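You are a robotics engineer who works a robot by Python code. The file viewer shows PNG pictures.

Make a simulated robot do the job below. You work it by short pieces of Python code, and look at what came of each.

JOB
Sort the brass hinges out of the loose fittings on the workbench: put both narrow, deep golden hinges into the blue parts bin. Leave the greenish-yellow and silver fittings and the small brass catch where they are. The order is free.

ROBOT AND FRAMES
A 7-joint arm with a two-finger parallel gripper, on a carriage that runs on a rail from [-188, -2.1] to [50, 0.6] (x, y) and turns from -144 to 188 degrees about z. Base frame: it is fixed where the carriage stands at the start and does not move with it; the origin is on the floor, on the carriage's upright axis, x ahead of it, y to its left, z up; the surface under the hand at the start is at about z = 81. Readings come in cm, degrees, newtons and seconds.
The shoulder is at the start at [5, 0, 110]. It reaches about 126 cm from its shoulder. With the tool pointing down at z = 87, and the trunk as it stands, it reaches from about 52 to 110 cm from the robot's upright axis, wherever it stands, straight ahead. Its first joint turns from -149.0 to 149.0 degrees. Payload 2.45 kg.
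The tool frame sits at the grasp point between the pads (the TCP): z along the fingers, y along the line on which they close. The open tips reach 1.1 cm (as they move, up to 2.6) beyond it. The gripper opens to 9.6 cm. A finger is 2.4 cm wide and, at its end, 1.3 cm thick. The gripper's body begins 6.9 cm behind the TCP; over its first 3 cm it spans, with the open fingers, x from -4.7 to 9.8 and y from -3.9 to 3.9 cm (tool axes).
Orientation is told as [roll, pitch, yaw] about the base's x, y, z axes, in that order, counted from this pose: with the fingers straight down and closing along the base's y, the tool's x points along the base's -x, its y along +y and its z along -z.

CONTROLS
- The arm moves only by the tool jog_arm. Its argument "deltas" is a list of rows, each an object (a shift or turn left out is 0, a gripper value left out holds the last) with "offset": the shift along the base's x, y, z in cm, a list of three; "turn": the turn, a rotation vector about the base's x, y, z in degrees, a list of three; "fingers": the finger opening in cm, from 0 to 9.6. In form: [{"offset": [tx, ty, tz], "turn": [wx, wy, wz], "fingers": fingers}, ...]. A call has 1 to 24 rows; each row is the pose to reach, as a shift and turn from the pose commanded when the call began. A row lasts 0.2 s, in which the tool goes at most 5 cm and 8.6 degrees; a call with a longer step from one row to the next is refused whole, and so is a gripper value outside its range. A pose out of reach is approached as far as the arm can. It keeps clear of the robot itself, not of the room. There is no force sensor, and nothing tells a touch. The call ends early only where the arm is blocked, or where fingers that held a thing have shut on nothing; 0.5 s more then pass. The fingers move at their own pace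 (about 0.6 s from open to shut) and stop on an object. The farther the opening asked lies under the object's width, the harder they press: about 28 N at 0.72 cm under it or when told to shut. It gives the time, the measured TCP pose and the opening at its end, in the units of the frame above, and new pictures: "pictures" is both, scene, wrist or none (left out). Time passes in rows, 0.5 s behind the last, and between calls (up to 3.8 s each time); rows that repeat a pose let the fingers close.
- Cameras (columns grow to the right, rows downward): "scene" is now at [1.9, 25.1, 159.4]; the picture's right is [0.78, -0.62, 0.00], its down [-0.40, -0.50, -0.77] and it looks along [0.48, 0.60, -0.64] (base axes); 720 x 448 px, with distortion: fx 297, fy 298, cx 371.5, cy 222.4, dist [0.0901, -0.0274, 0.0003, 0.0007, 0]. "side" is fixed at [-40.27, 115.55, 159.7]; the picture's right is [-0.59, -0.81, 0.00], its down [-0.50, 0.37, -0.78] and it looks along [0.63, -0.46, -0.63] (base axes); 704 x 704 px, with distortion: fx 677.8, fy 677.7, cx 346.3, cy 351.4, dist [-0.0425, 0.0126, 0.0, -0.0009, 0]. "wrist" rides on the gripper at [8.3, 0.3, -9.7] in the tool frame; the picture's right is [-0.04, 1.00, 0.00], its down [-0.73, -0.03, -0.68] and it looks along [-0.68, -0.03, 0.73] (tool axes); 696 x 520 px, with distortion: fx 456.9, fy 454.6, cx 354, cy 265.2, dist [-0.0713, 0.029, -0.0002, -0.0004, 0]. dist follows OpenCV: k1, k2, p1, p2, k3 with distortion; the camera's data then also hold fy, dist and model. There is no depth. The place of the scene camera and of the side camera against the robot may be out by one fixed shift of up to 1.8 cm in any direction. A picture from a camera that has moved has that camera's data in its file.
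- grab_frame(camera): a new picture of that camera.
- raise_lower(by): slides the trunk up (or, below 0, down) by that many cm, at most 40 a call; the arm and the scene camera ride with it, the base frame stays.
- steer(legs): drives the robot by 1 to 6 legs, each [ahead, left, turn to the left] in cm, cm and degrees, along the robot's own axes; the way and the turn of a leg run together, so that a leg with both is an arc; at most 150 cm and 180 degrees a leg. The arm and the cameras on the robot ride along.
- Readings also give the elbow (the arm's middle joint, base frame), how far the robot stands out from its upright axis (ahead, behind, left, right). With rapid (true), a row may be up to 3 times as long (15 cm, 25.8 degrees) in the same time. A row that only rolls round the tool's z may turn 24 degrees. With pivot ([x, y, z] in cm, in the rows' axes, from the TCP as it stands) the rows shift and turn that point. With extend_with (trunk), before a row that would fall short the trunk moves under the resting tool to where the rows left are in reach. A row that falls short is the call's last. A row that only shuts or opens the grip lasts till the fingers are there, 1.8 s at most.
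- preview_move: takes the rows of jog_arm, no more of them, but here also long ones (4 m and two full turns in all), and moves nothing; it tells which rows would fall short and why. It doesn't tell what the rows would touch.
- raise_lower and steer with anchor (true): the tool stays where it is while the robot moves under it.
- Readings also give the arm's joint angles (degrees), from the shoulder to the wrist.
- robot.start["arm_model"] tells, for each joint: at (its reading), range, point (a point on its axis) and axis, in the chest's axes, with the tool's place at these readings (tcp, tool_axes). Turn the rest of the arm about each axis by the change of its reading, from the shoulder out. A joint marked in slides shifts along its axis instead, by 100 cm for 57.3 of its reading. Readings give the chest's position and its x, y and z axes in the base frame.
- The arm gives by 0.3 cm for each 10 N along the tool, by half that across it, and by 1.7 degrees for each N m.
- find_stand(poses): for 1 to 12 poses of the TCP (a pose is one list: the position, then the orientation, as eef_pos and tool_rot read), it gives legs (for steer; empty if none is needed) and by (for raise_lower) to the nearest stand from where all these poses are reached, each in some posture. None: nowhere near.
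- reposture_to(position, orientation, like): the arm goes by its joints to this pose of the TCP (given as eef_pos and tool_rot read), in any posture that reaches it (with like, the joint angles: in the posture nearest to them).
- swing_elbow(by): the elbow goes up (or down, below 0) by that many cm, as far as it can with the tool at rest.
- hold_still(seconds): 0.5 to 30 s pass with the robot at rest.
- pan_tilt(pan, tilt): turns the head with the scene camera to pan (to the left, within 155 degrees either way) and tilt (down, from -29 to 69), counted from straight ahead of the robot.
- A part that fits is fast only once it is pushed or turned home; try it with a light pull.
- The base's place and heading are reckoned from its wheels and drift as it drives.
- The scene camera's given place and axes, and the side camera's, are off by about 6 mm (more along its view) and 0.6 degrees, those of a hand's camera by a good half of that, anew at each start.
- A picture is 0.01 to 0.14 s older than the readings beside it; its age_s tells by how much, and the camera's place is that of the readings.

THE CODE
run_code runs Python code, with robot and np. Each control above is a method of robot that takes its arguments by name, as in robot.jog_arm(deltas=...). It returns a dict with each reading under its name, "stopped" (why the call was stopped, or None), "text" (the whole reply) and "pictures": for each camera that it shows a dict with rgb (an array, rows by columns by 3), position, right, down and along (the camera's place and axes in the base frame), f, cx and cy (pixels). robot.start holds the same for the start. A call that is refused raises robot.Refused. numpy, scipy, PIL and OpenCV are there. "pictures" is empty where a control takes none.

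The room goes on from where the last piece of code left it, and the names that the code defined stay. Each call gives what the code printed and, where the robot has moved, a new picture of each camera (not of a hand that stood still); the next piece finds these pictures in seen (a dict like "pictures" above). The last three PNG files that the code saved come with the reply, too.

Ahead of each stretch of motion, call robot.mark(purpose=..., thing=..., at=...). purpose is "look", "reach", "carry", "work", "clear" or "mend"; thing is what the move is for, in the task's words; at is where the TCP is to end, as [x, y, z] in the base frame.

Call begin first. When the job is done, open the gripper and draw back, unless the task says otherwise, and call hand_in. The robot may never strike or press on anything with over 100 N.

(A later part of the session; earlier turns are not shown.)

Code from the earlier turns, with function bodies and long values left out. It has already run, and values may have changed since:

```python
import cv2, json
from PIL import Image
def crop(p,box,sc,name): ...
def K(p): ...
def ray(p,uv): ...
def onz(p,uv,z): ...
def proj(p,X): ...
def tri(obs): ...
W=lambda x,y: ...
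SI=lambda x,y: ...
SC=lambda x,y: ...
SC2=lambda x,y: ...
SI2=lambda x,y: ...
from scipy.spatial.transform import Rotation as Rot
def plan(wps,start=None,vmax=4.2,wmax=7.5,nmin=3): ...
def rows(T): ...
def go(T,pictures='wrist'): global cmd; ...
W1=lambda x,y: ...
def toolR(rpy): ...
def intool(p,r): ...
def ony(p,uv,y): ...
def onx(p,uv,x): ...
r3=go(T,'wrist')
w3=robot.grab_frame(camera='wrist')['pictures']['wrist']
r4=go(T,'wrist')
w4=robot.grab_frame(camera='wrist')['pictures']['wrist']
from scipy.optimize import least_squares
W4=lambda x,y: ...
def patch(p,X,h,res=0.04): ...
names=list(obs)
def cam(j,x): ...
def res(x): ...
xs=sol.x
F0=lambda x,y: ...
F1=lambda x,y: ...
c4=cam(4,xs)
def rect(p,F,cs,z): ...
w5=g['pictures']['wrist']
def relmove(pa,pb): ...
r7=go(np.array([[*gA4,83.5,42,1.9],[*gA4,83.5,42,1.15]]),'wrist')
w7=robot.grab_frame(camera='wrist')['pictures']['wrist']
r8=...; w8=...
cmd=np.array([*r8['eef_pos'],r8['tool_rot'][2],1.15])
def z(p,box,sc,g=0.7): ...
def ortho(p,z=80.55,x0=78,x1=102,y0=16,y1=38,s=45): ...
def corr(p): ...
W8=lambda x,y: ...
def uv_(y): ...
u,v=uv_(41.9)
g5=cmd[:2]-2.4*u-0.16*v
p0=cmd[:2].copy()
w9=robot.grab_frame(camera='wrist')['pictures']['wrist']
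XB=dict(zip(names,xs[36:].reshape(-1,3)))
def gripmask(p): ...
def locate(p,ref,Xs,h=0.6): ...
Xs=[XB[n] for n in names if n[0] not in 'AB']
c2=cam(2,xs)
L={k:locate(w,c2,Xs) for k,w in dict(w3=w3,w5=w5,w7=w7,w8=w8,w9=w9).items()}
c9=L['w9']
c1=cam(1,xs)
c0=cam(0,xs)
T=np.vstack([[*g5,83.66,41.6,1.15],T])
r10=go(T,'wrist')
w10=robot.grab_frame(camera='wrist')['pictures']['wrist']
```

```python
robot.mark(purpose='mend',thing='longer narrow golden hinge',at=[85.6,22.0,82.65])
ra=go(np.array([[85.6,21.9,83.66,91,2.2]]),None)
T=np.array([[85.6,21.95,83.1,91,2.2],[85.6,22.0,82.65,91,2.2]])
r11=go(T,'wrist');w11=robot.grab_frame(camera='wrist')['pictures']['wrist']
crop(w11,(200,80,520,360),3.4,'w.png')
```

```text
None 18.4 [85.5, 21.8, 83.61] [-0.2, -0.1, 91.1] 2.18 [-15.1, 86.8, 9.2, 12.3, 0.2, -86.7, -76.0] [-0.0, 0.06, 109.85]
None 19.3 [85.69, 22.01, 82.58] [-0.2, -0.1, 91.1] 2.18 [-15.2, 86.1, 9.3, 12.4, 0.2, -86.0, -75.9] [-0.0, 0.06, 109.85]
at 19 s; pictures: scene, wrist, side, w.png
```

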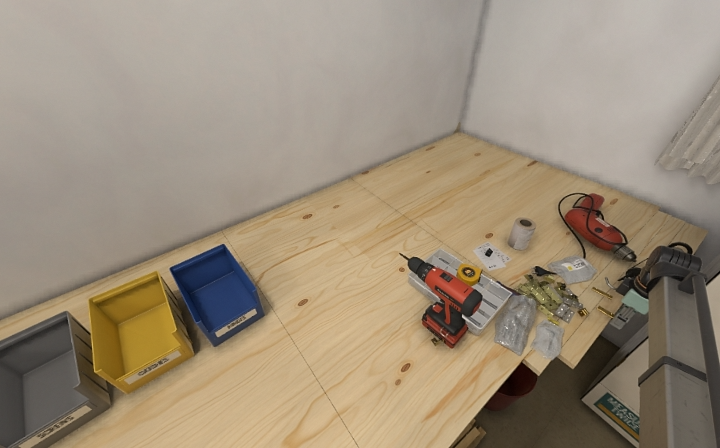

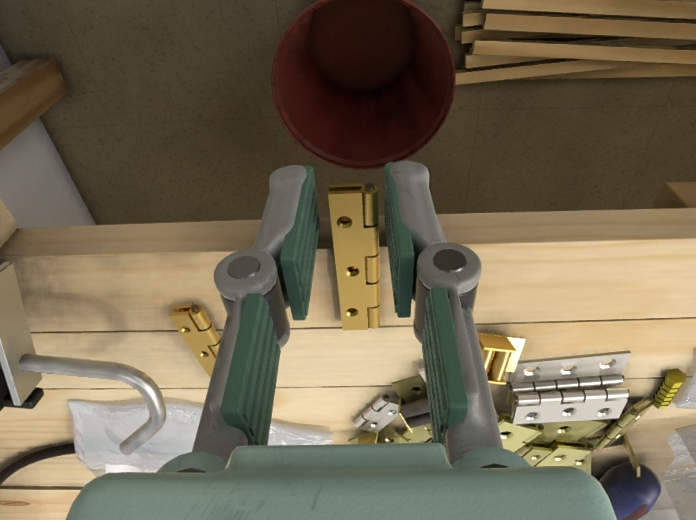

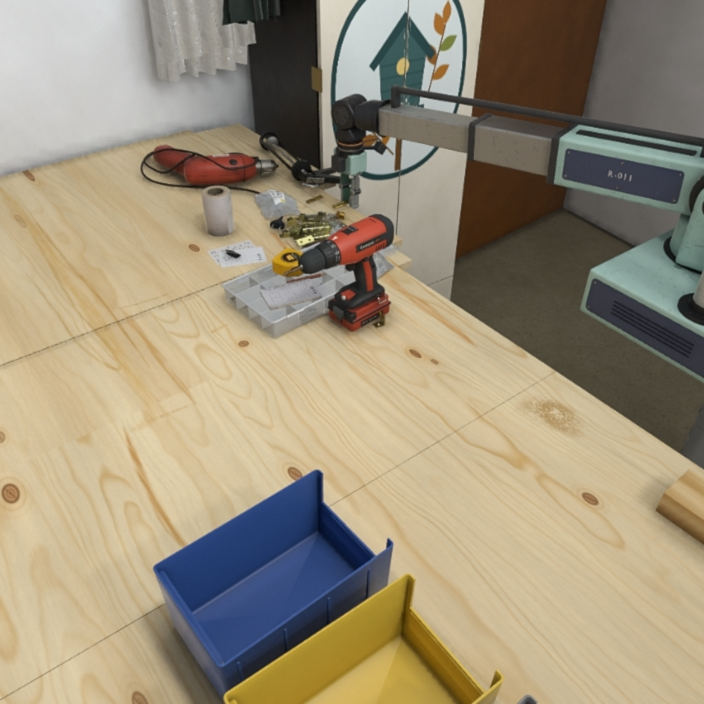

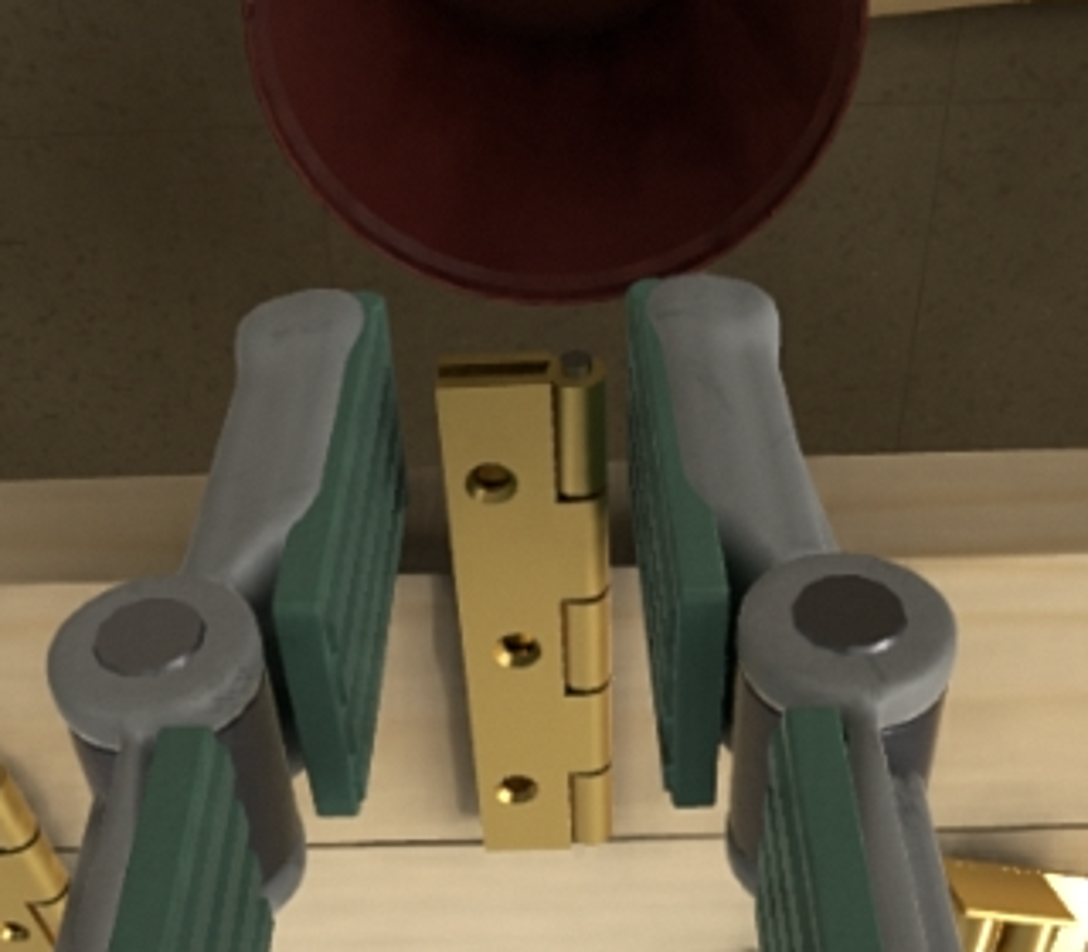

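```python
robot.mark(purpose='carry',thing='longer narrow golden hinge',at=[85.5,25.5,89])
T=np.array([[85.55,22,82.65,91,1.6],[85.55,22,82.65,91,0.8],[85.55,22,82.65,91,0.8],[85.55,22,83.0,91,0.8],[85.55,22,83.7,91,0.8],[85.55,22.1,84.7,91,0.8],[85.55,23,86,91,0.8],[85.5,24.4,87.6,91,0.8],[85.5,25.5,89,91,0.8]])
r12=go(T,'wrist');w12=robot.grab_frame(camera='wrist')['pictures']['wrist']
crop(w12,(100,80,420,360),3.4,'w.png')
```

```text
stopped in row 9: the held thing left the tool; the commanded pose is now the measured one 22.2 [85.57, 25.44, 88.89] [-0.2, -0.1, 91.0] 0.0 [-17.5, 90.4, 9.5, 12.5, 0.1, -90.3, -73.5] [-0.0, 0.06, 109.85]
at 22 s; pictures: scene, wrist, side, w.png
```

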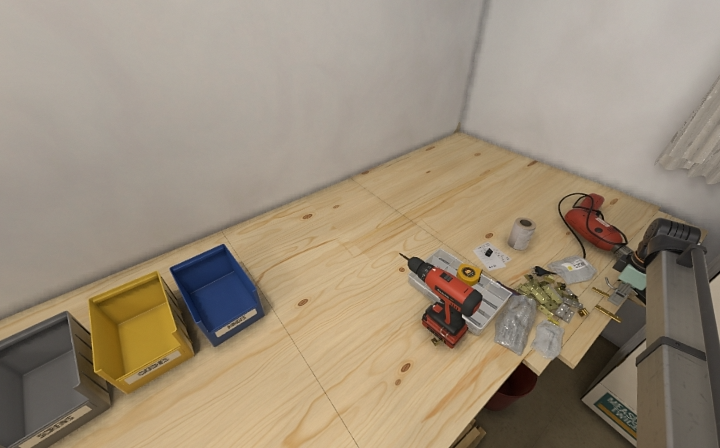

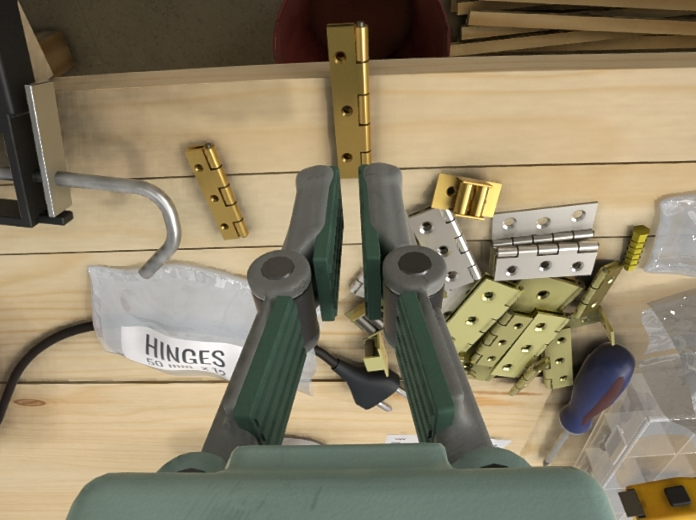

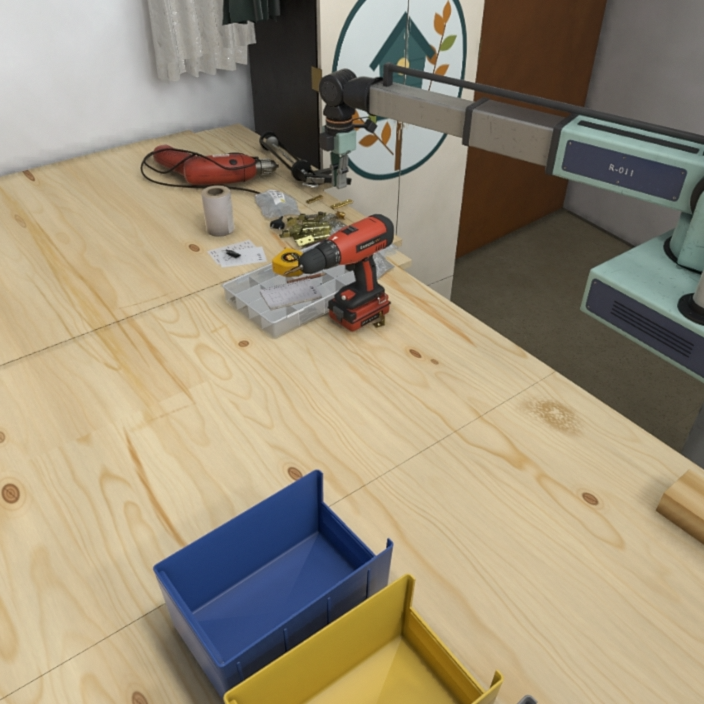

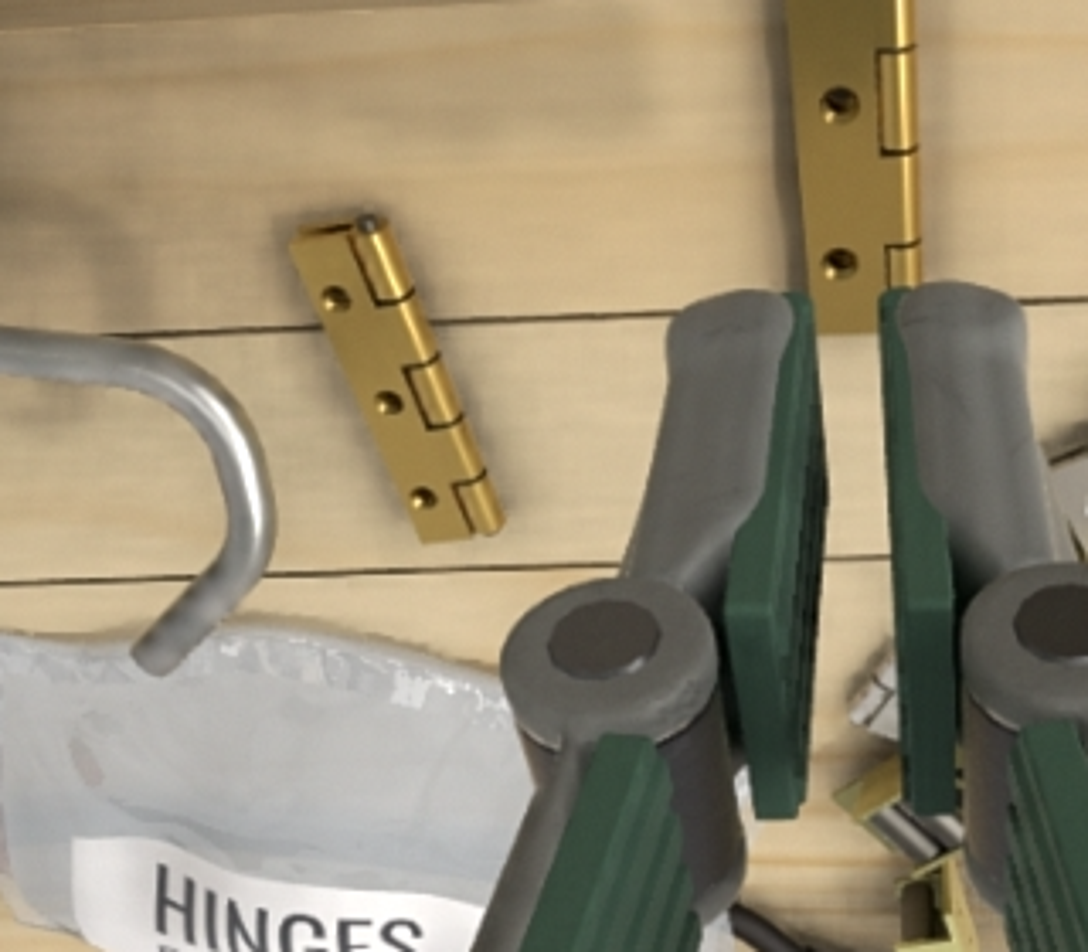

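```python
cmd=np.array([*r12['eef_pos'],r12['tool_rot'][2],0.8])
print(r12['text'])
def G(box,sc): return lambda x,y:(box[0]+x/sc-.5,box[1]+y/sc-.5)
crop(w12,(270,10,430,200),5,'a.png')
c12=locate(w12,c1,Xs);c11=locate(w11,c12,Xs);c10=locate(w10,c12,Xs)
F=G((200,80),3.4)
CA11=rect(c11,F,[(436,389),(607,384),(486,850),(612,843)],81)
CA10=rect(c10,F,[(429,341),(587,336),(477,794),(595,787)],81)
ortho(c12).save('o.png')
crop(seen['scene'],(570,270,650,340),12,'sc.png')
```

```text
time: 22.2
eef_pos: [85.57, 25.44, 88.89]
tool_rot: [-0.2, -0.1, 91.0]
width: 0.0
joint angles: [-17.5, 90.4, 9.5, 12.5, 0.1, -90.3, -73.5]
elbow: [75.93, 22.27, 110.54]
joints allow a turn about the tool's z of: [240.0, -90.0]
trunk travel left (down, up): [-60.5, 10.5]
robot x, y, heading: [0.21, -0.02, 0.2]
stands out: [90.1, 209.1, 33.1, 21.9]
chest position: [-0.0, 0.06, 109.85]
chest axes: [[1.0, 0.0, 0.0], [0.0, 1.0, 0.0], [0.0, 0.0, 1.0]]
head pan, tilt: [51.7, 40.0]
stopped in row 9: the held thing left the tool; the commanded pose is now the measured one
Traceback (most recent call last):
  File "code24", line 6, in <module>
    c12=locate(w12,c1,Xs);c11=locate(w11,c12,Xs);c10=locate(w10,c12,Xs)
  File "code20", line 22, in locate
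    so=least_squares(lambda x:np.r_[((proj(mk(x),A)-Bq)/0.5).ravel(),x[3:]/0.1],np.zeros(6),loss='soft_l1');q=mk(so.x)
  File "code20", line 22, in <lambda>
    so=least_squares(lambda x:np.r_[((proj(mk(x),A)-Bq)/0.5).ravel(),x[3:]/0.1],np.zeros(6),loss='soft_l1');q=mk(so.x)
                                      ~~~~^^^^^^^^^
  File "code2", line 11, in proj
    c=(X-p['position'])@R.T
       ~^~~~~~~~~~~~~~
ValueError: operands could not be broadcast together with shapes (1,0) (3,)
at 22 s; pictures: a.png
```

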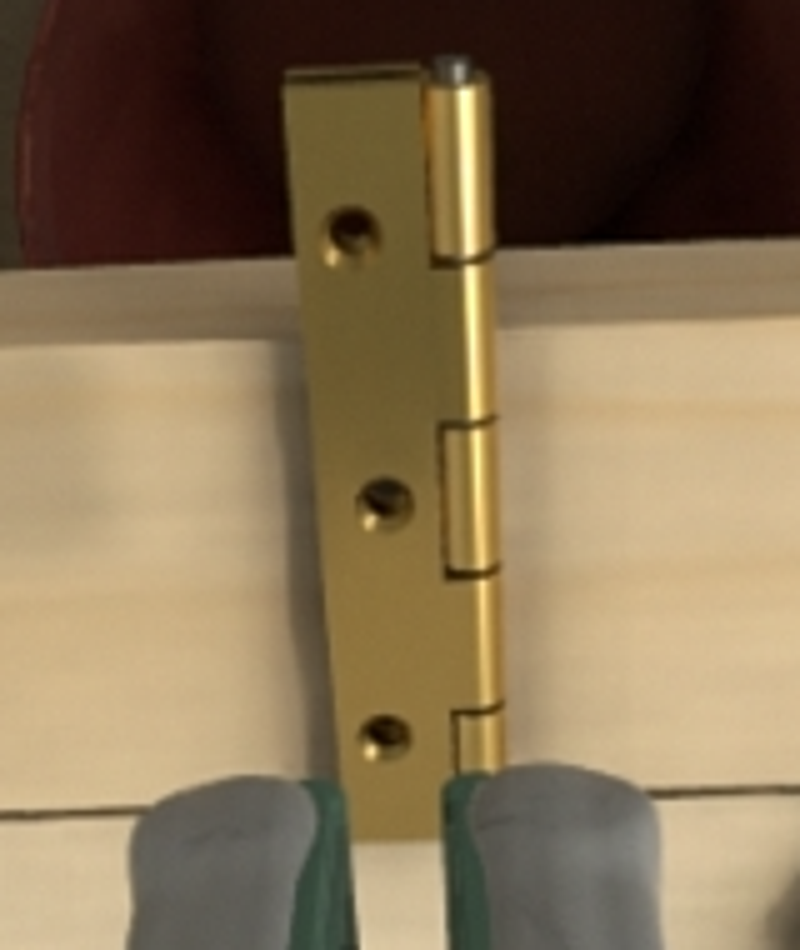

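```python
c12=corr(w12);c11=corr(w11);c10=corr(w10)
print(c10['position'],c11['position'],c12['position'])
F=G((200,80),3.4);F12=G((270,10),5)
CA10=rect(c10,F,[(429,341),(587,336),(477,794),(595,787)],81)
CA11=rect(c11,F,[(436,389),(607,384),(486,850),(612,843)],81)
CA12=rect(c12,F12,[(283,87),(492,80),(345,840),(506,835)],81)
print('edge',onz(c10,F(200,524),80.55),onz(c11,F(400,573),80.55),onz(c12,F12(270,340),80.55),onz(c12,F12(520,330),80.55))
print(CA12)
CB12=rect(c12,G((100,80),3.4),[(289,246),(385,226),(423,544),(507,527)],80.95)
ortho(c12).save('o.png')
crop(seen['scene'],(570,270,650,340),12,'sc.png')
```

```text
[85.54 13.52 93.31] [85.67 13.71 92.29] [85.37 17.19 98.6 ]
 [85.85 24.48 81.  ] yaw 91.2 L 6.36 W 1.46 1.42
 [85.86 24.54 81.  ] yaw 91.3 L 6.35 W 1.49 1.45
 [85.74 25.07 81.  ] yaw 91.0 L 6.35 W 1.5 1.44
edge [89.26 23.81 80.55] [87.22 23.89 80.55] [86.8  23.9  80.55] [84.84 23.87 80.55]
[[86.55 21.9  81.  ]
 [85.05 21.89 81.  ]
 [86.41 28.26 81.  ]
 [84.97 28.24 81.  ]]
 [92.06 29.16 80.95] yaw 97.5 L 5.02 W 1.33 1.35
at 22 s; pictures: o.png, sc.png
```

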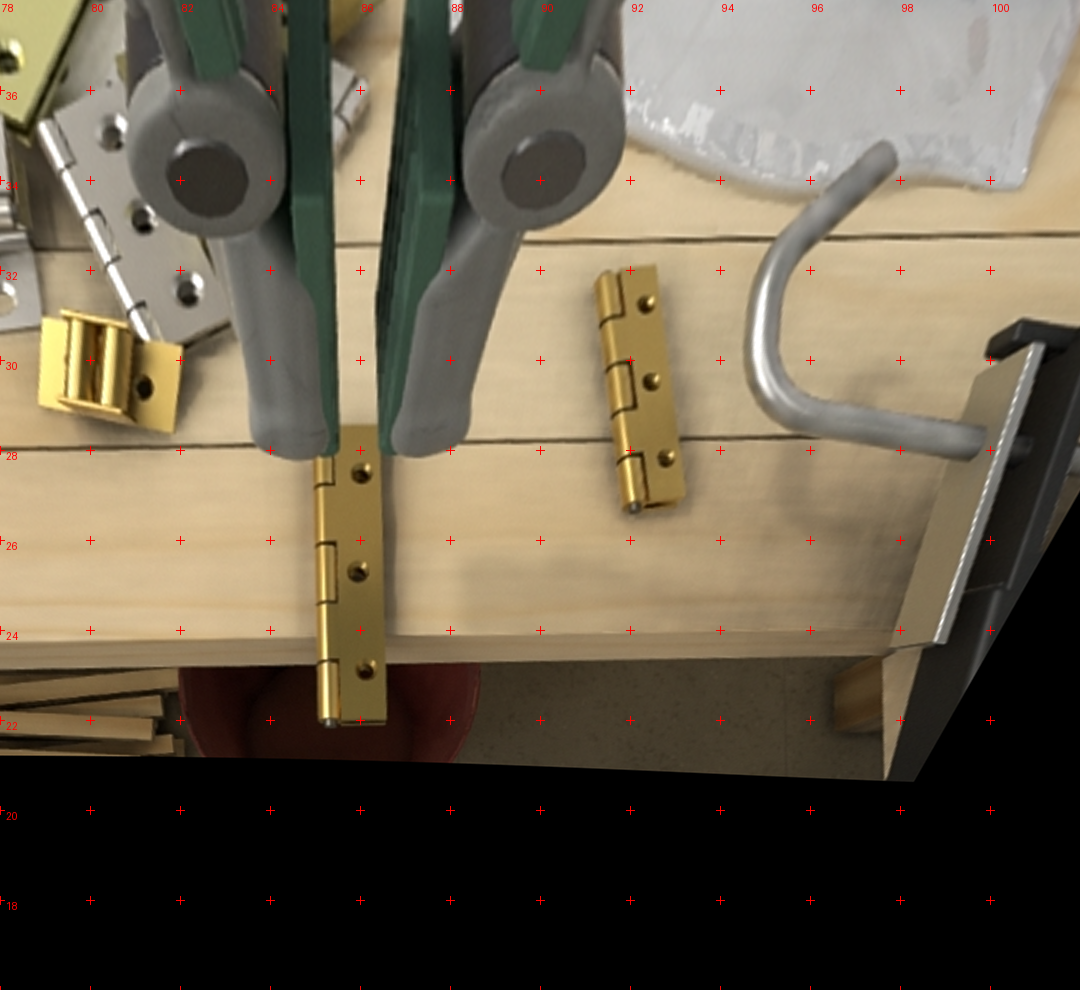

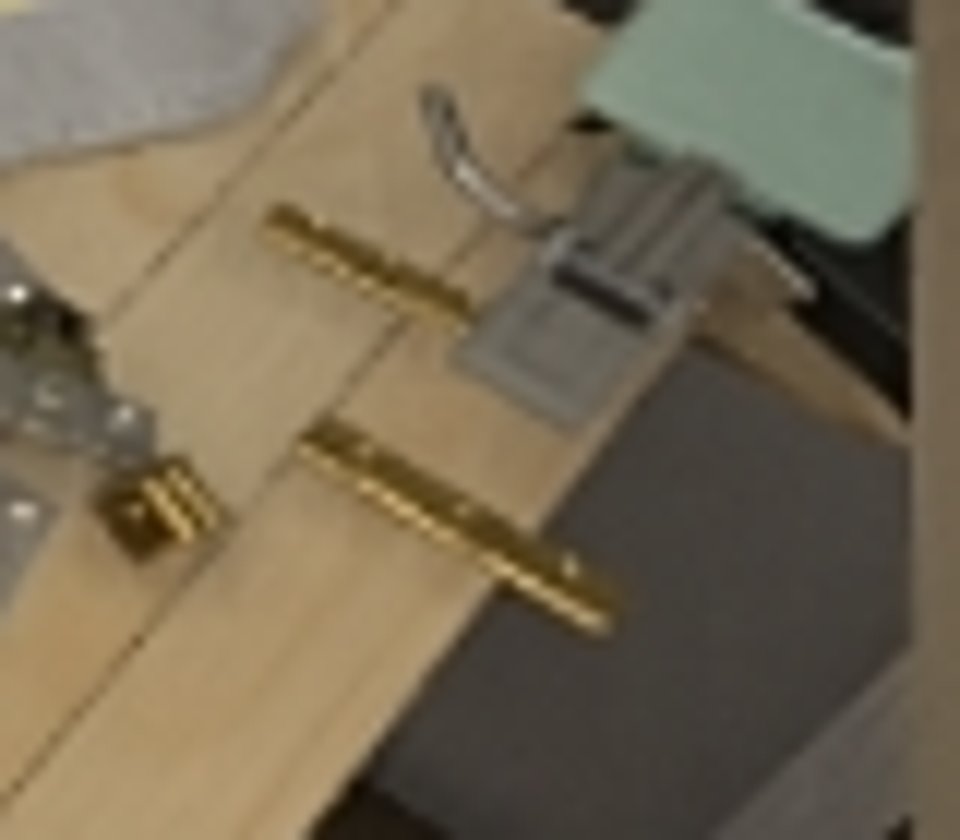

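```python
ims=[r['pictures']['wrist'] for r in (r3,r4,r7,r8,r10,r12)]
print([p['age_s'] for p in ims])
top=np.hstack([z(p,(290,10,410,330),2,1) for p in ims]);bot=np.hstack([z(p,(290,10,410,330),2,1) for p in (w3,w4,w7,w8,w10,w12)])
Image.fromarray(np.vstack([top,bot])).save('a.png')
for r in (r3,r7,r10):print(r['text'],'\n')
```

```text
[0.029, 0.033, 0.032, 0.036, 0.022, 0.035]
time: 6.9
eef_pos: [87.46, 29.55, 83.61]
tool_rot: [0.0, -0.1, 41.1]
width: 1.46
joint angles: [-19.7, 86.9, 10.2, 13.7, 0.0, -86.8, -21.5]
elbow: [78.25, 26.0, 105.58]
joints allow a turn about the tool's z of: [190.0, -150.0]
trunk travel left (down, up): [-60.5, 10.5]
robot x, y, heading: [0.21, -0.02, 0.2]
stands out: [92.2, 209.1, 34.3, 21.9]
chest position: [-0.05, 0.08, 109.96]
chest axes: [[1.0, 0.0, 0.0007], [0.0, 1.0, 0.0002], [-0.0007, -0.0002, 1.0]]
head pan, tilt: [51.7, 40.0] 

time: 11.0
eef_pos: [87.87, 29.06, 83.68]
tool_rot: [0.0, 0.0, 41.9]
width: 1.43
joint angles: [-19.3, 86.9, 10.4, 13.7, 0.0, -86.9, -22.6]
elbow: [78.79, 25.85, 105.7]
joints allow a turn about the tool's z of: [190.0, -150.0]
trunk travel left (down, up): [-60.5, 10.5]
robot x, y, heading: [0.21, -0.02, 0.2]
stands out: [92.7, 209.1, 33.8, 21.9]
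chest position: [-0.04, 0.03, 110.0]
chest axes: [[1.0, 0.0, 0.0002], [0.0, 1.0, 0.0001], [-0.0002, -0.0001, 1.0]]
head pan, tilt: [51.7, 40.0] 

time: 17.8
eef_pos: [85.53, 21.82, 83.61]
tool_rot: [-0.2, -0.1, 91.1]
width: 1.43
joint angles: [-15.1, 86.8, 9.2, 12.3, 0.2, -86.7, -76.0]
elbow: [76.01, 19.25, 105.92]
joints allow a turn about the tool's z of: [240.0, -90.0]
trunk travel left (down, up): [-60.5, 10.5]
robot x, y, heading: [0.21, -0.02, 0.2]
stands out: [90.1, 209.1, 33.1, 21.8]
chest position: [-0.0, 0.06, 109.85]
chest axes: [[1.0, 0.0, 0.0], [0.0, 1.0, 0.0], [0.0, 0.0, 1.0]]
head pan, tilt: [51.7, 40.0]
at 22 s; pictures: a.png
```

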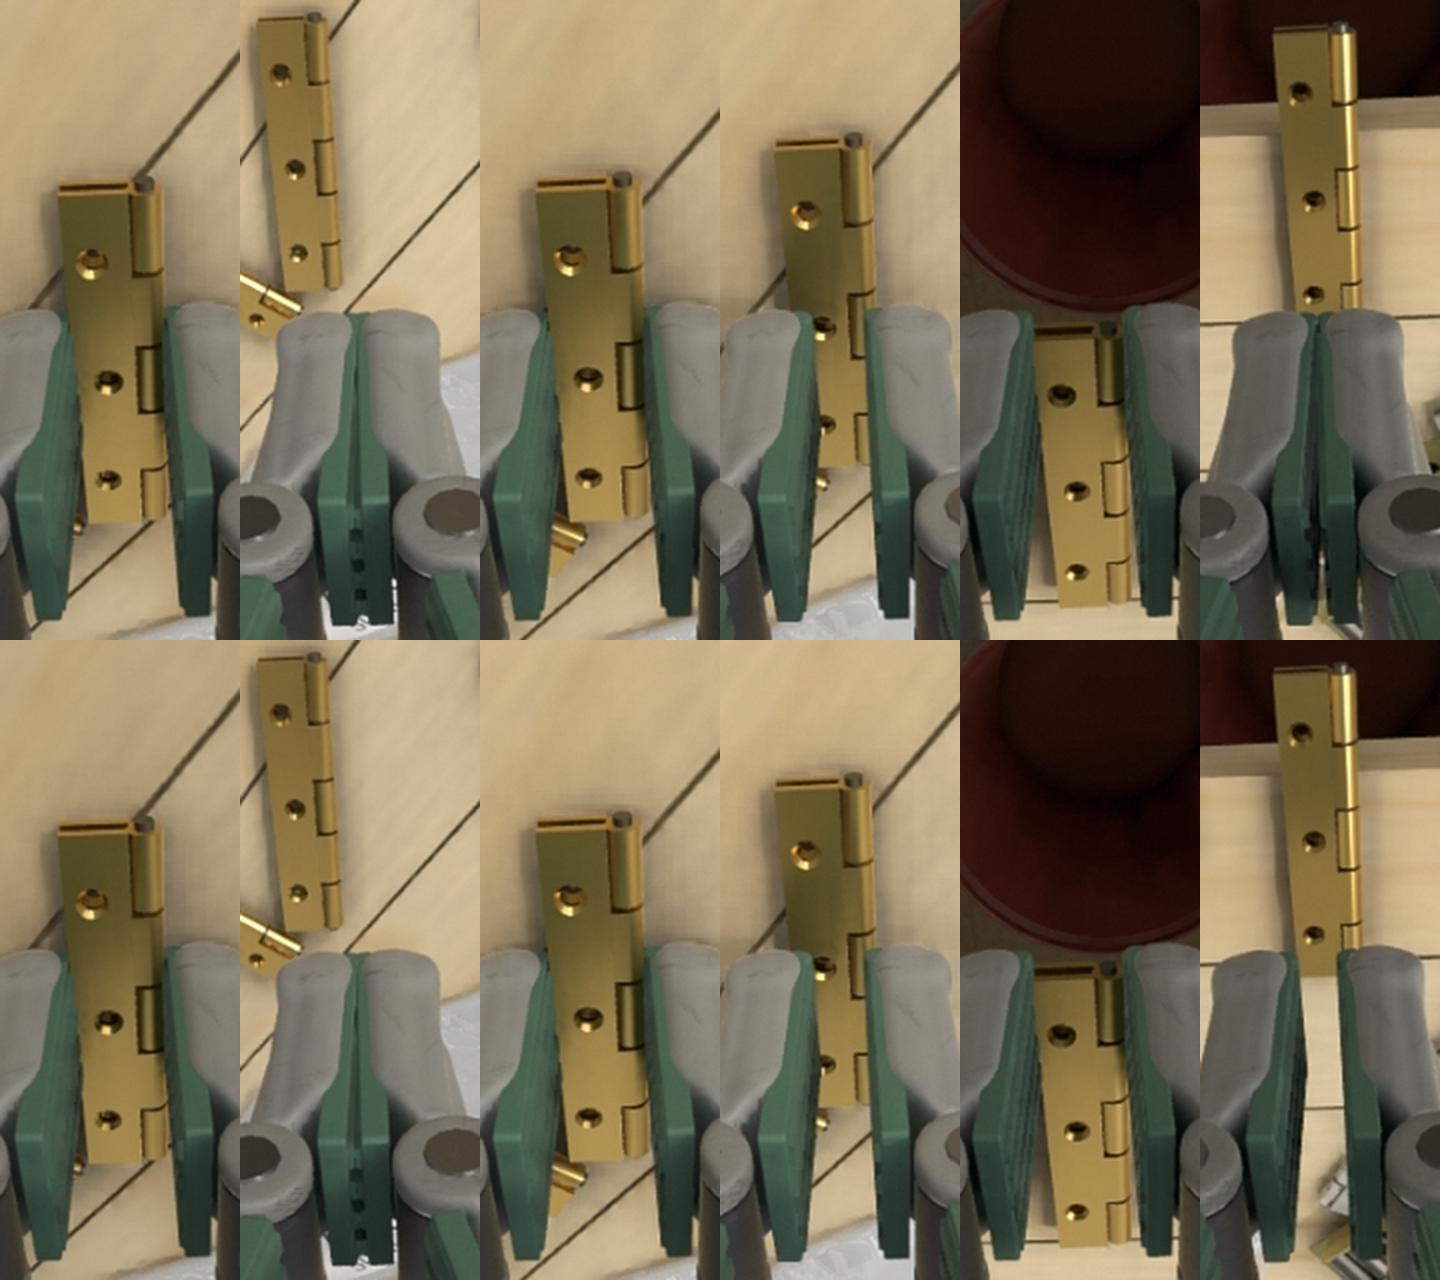

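```python
def rows(T):
    out=[];last=cmd[4]
    for q in T:
        d={'offset':[float(x) for x in q[:3]-cmd[:3]],'turn':[0,0,float(q[3]-cmd[3])]}
        if abs(q[4]-last)>1e-6: d['fingers']=float(np.clip(q[4],0,9.6));last=q[4]
        out.append(d)
    return out
robot.mark(purpose='mend',thing='longer narrow golden hinge',at=[85.63,22.04,82.1])
T=plan([[85.63,22.1,85.3,91,2.5],[85.63,22.04,82.1,91,2.5]],vmax=1.8);T[:,4]=2.5
print(T)
r13=go(T,'wrist');w13=robot.grab_frame(camera='wrist')['pictures']['wrist'];print(r13['chest axes'])
crop(w13,(200,100,520,380),3.4,'w.png')
```

```text
[[85.58 24.93 88.61 91.    2.5 ]
 [85.6  23.94 87.96 91.    2.5 ]
 [85.62 22.67 86.75 91.    2.5 ]
 [85.63 22.09 85.12 91.    2.5 ]
 [85.63 22.05 83.61 91.    2.5 ]
 [85.63 22.04 82.6  91.    2.5 ]
 [85.63 22.04 82.1  91.    2.5 ]]
None 24.2 [85.56, 21.81, 82.07] [-0.2, -0.1, 91.0] 2.49 [-15.2, 85.8, 9.3, 12.3, 0.1, -85.7, -75.8] [-0.0, 0.06, 109.85]
[[1.0, 0.0, 0.0], [0.0, 1.0, 0.0], [0.0, 0.0, 1.0]]
at 24 s; pictures: scene, wrist, side, w.png
```

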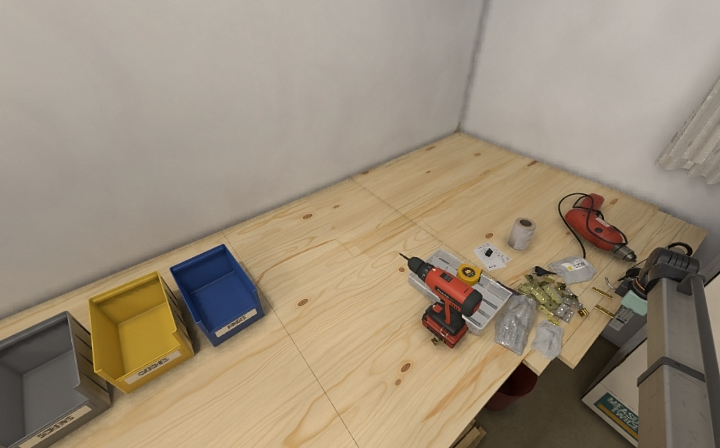

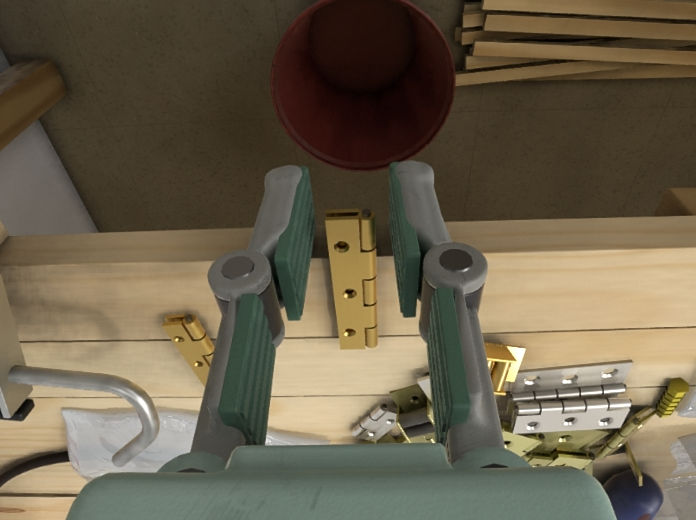

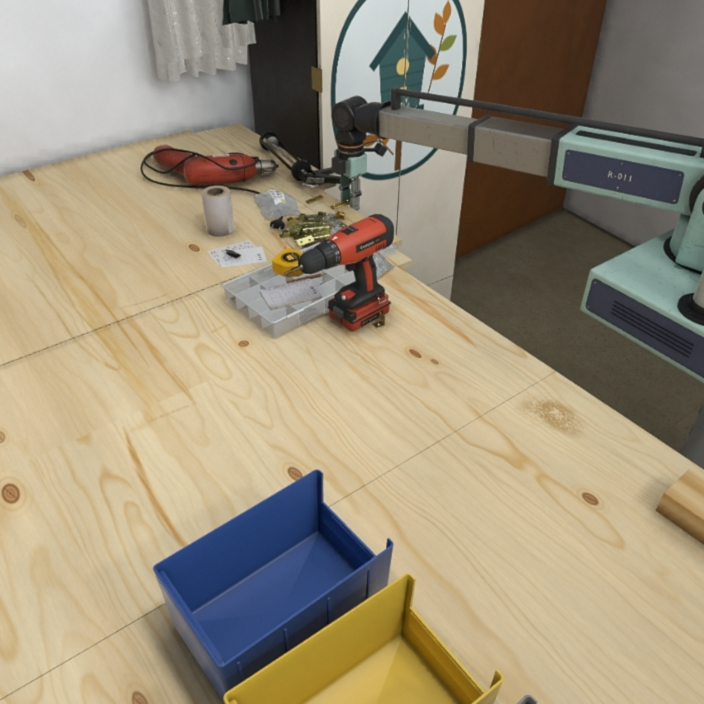

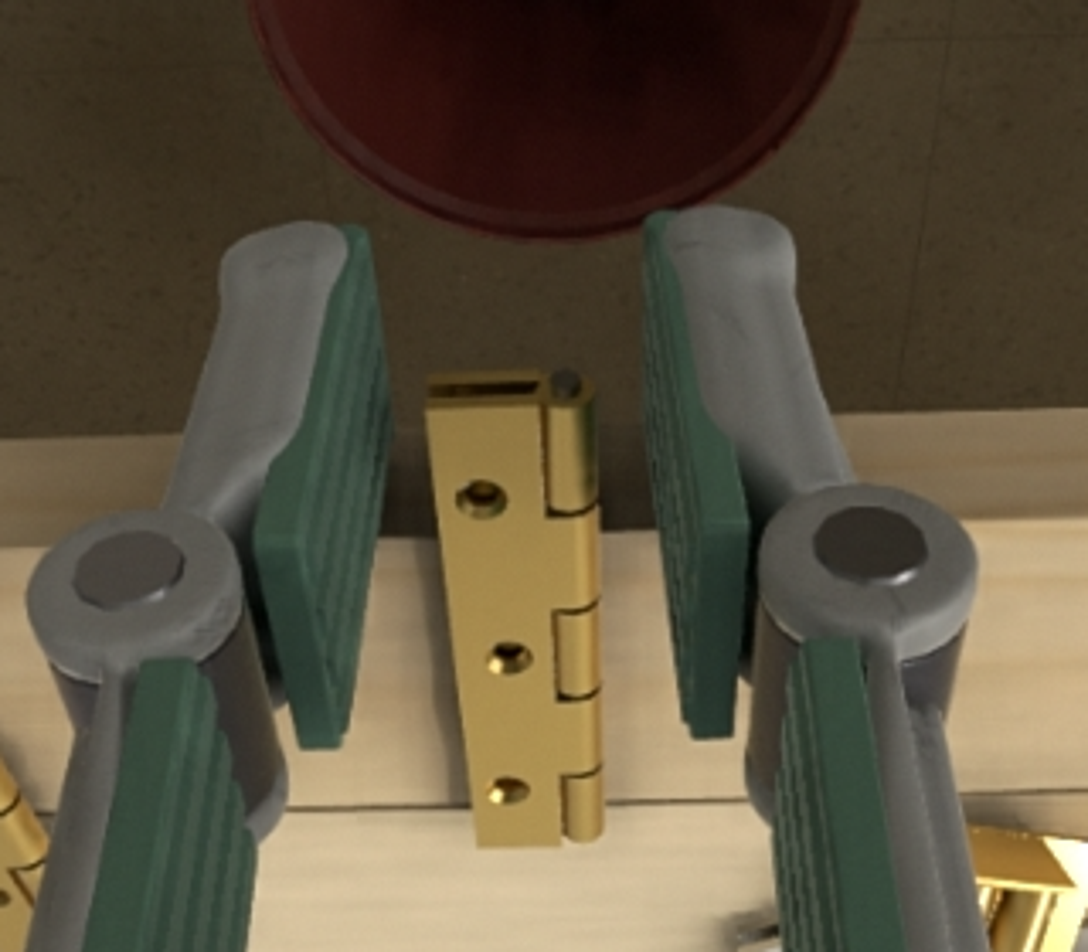

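```python
robot.mark(purpose='mend',thing='longer narrow golden hinge',at=[85.63,22.28,82.1])
r14=go(np.array([[85.63,22.28,82.1,91,2.5],[85.63,22.28,82.1,91,0]]),'wrist');w14=robot.grab_frame(camera='wrist')['pictures']['wrist'];print(r14['chest axes'])
robot.mark(purpose='carry',thing='longer narrow golden hinge',at=[85.63,22.28,82.8])
r15=go(np.array([[85.63,22.28,zz,91,0] for zz in (82.3,82.55,82.8)]),'wrist');w15=robot.grab_frame(camera='wrist')['pictures']['wrist'];print(r15['chest axes'])
Image.fromarray(np.hstack([z(p,(290,150,410,370),4,1) for p in (w14,r15['pictures']['wrist'],w15)])).save('a.png')
crop(robot.grab_frame(camera='scene')['pictures']['scene'],(580,280,660,350),12,'sc.png')
```

```text
None 24.8 [85.64, 22.25, 82.1] [-0.2, 0.0, 91.0] 1.4 [-15.4, 85.8, 9.3, 12.3, 0.1, -85.6, -75.6] [-0.0, 0.06, 109.85]
[[1.0, 0.0, 0.0], [0.0, 1.0, 0.0], [0.0, 0.0, 1.0]]
None 25.9 [85.38, 22.18, 82.91] [-0.2, 0.0, 91.0] 1.4 [-15.4, 86.3, 9.3, 12.3, 0.1, -86.1, -75.6] [-0.0, 0.06, 109.85]
[[1.0, 0.0, 0.0], [0.0, 1.0, 0.0], [0.0, 0.0, 1.0]]
at 26 s; pictures: scene, wrist, side, a.png, sc.png
```

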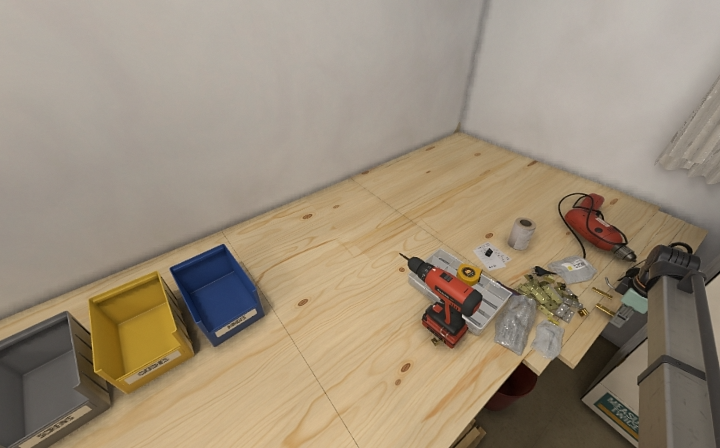

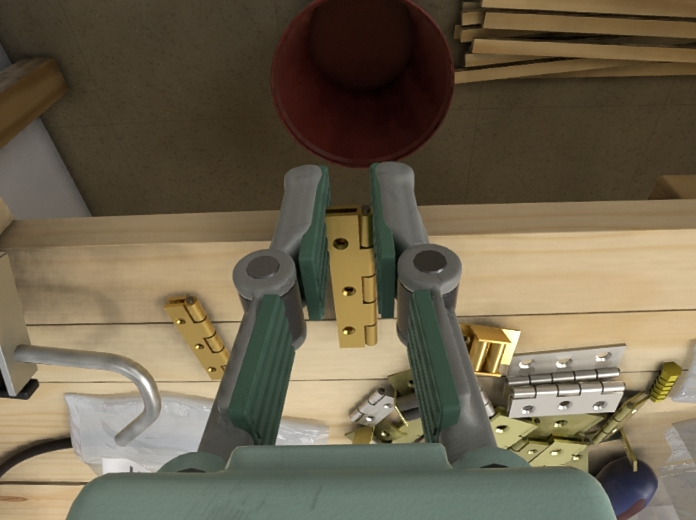

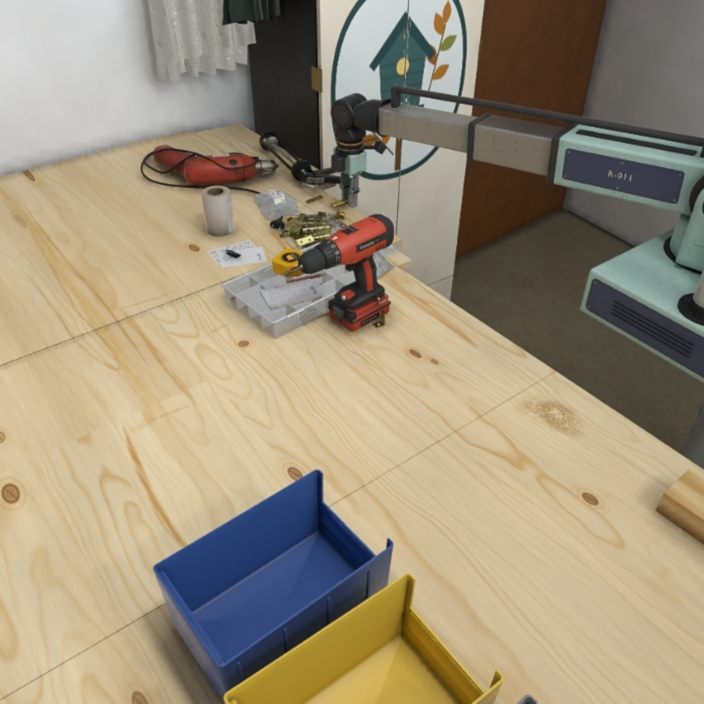

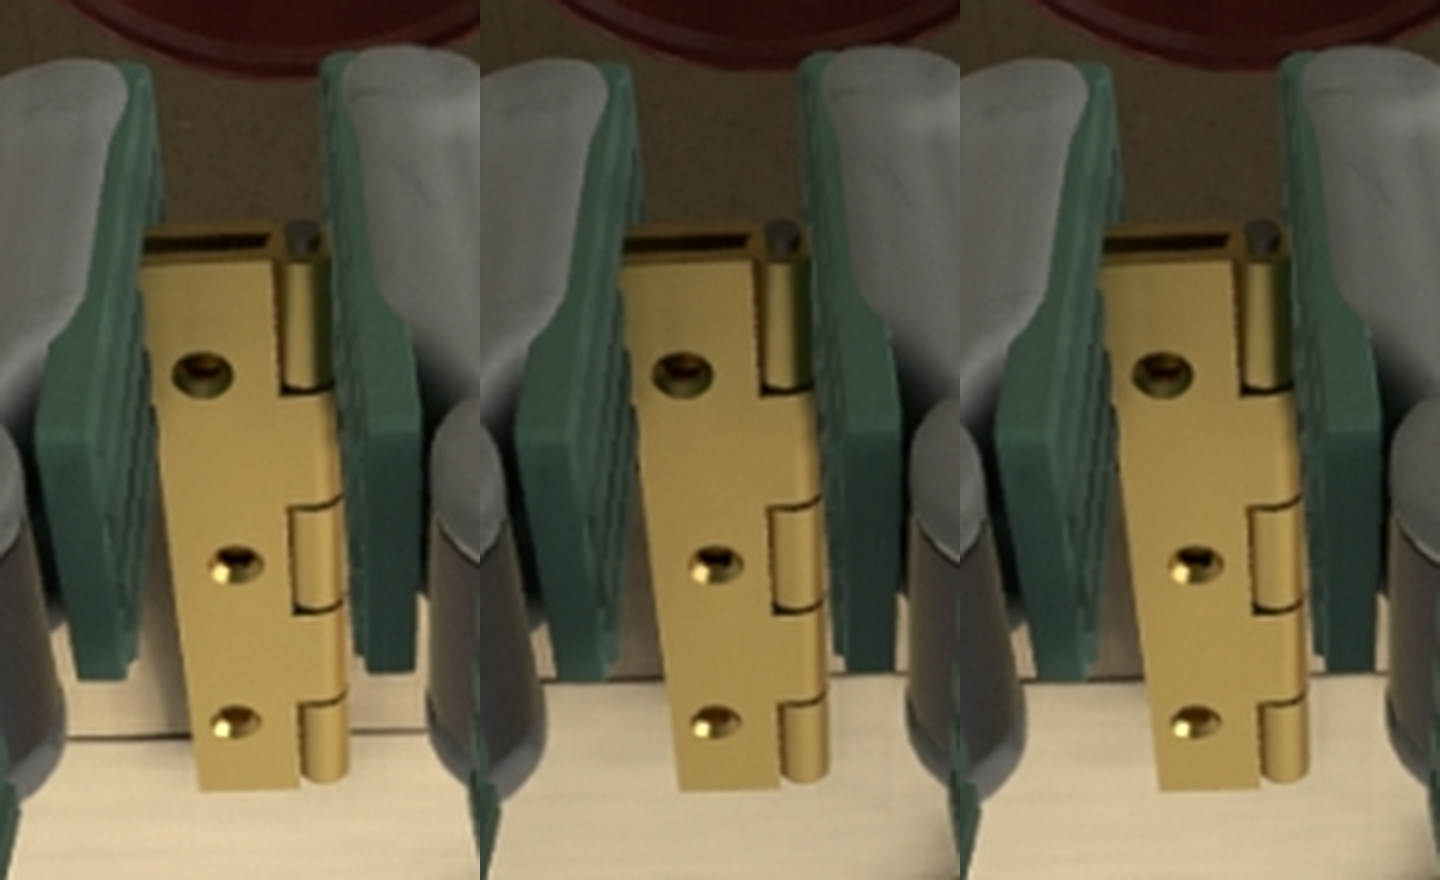

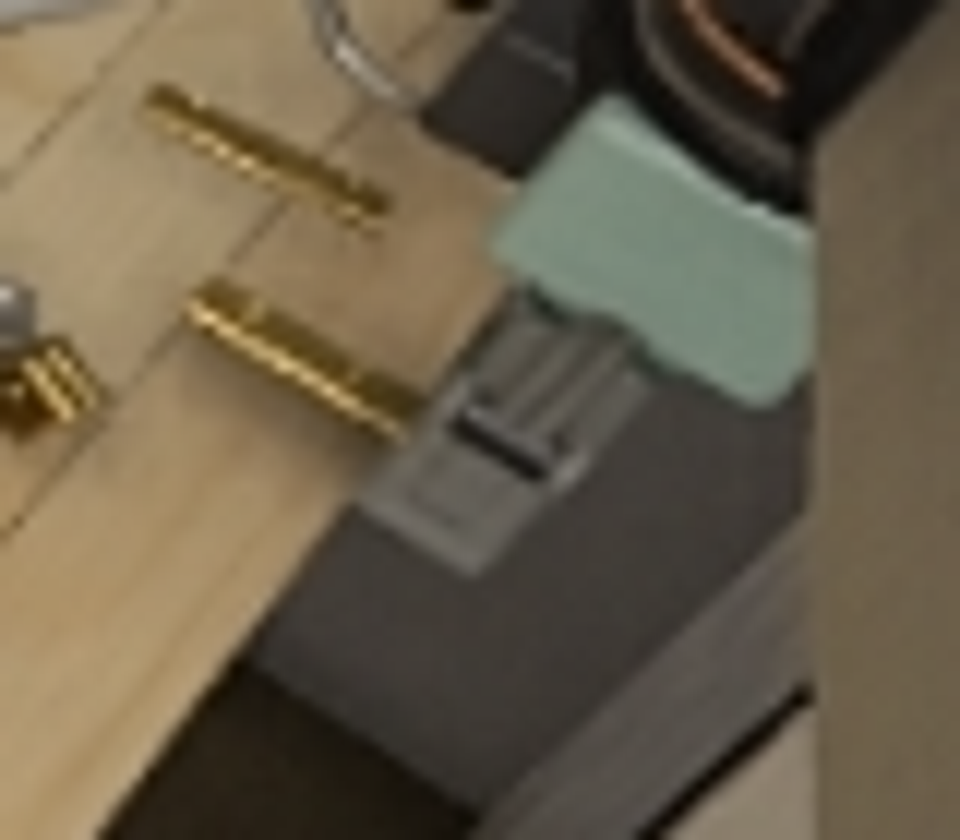

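```python
def slip(pa,pb,box=(335,225,372,345)):
    a=cv2.cvtColor(pa['rgb'],7)[box[1]:box[3],box[0]:box[2]];b=cv2.cvtColor(pb['rgb'],7)[box[1]-15:box[3]+15,box[0]-8:box[2]+8]
    hp=lambda g:g.astype(np.float32)-cv2.GaussianBlur(g.astype(np.float32),(0,0),3)
    _,mx,_,l=cv2.minMaxLoc(cv2.matchTemplate(hp(b),hp(a),cv2.TM_CCOEFF_NORMED));return mx,l[0]-8,l[1]-15
robot.mark(purpose='carry',thing='longer narrow golden hinge',at=[82,38,103])
T=plan([[85.63,22.28,84.4,91,0],[85.6,25,89,91,0],[84.8,31,97.5,91,0],[82,38,103,91,0]],vmax=2.6)
r16=go(T,'wrist');w16=robot.grab_frame(camera='wrist')['pictures']['wrist'];print(slip(w15,w16))
```

```text
None 29.0 [82.01, 37.93, 103.02] [-0.2, 0.0, 91.0] 1.4 [-26.2, 99.7, 10.3, 13.1, 0.1, -99.6, -64.8] [-0.0, 0.06, 109.85]
(0.9423394799232483, 0, 0)
at 29 s; pictures: scene, wrist, side
```

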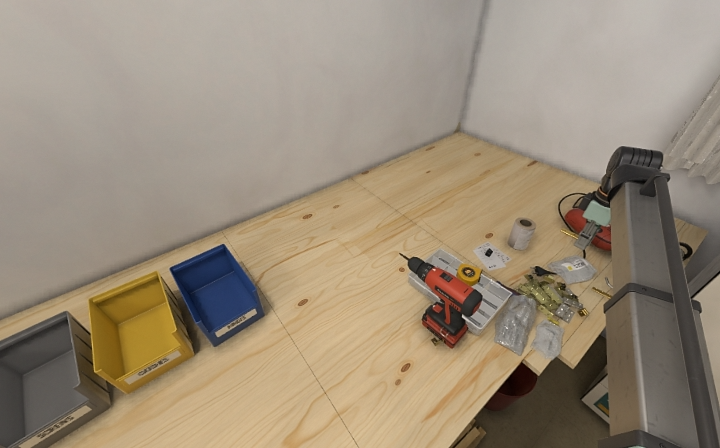

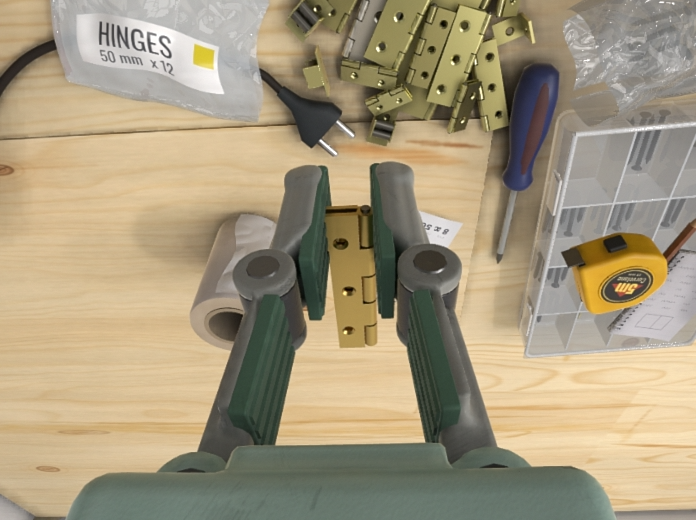

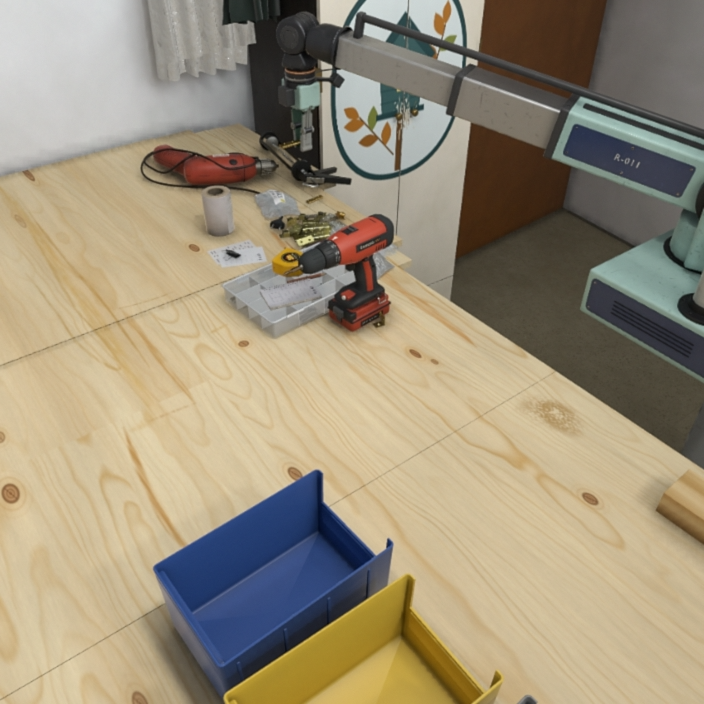

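```python
robot.mark(purpose='carry',thing='longer narrow golden hinge',at=[0.5,95,99])
T=plan([[55,68,108,91,0],[22,88,105,91.5,0],[0.5,95,99,92,0]],vmax=4.85)
print(len(T),robot.preview_move(deltas=rows(T))['text'])
r17=go(T,'wrist');w17=robot.grab_frame(camera='wrist')['pictures']['wrist'];print(slip(w15,w17))
crop(w17,(0,0,696,520),1.7,'w.png')
```

```text
24 every row is in reach
None 34.3 [0.36, 94.89, 99.04] [-0.2, -0.2, 92.0] 1.4 [-92.8, 96.4, 13.1, 15.3, -0.2, -96.3, 0.8] [-0.0, 0.06, 109.85]
(0.8337352871894836, 0, 0)
at 34 s; pictures: scene, wrist, side, w.png
```

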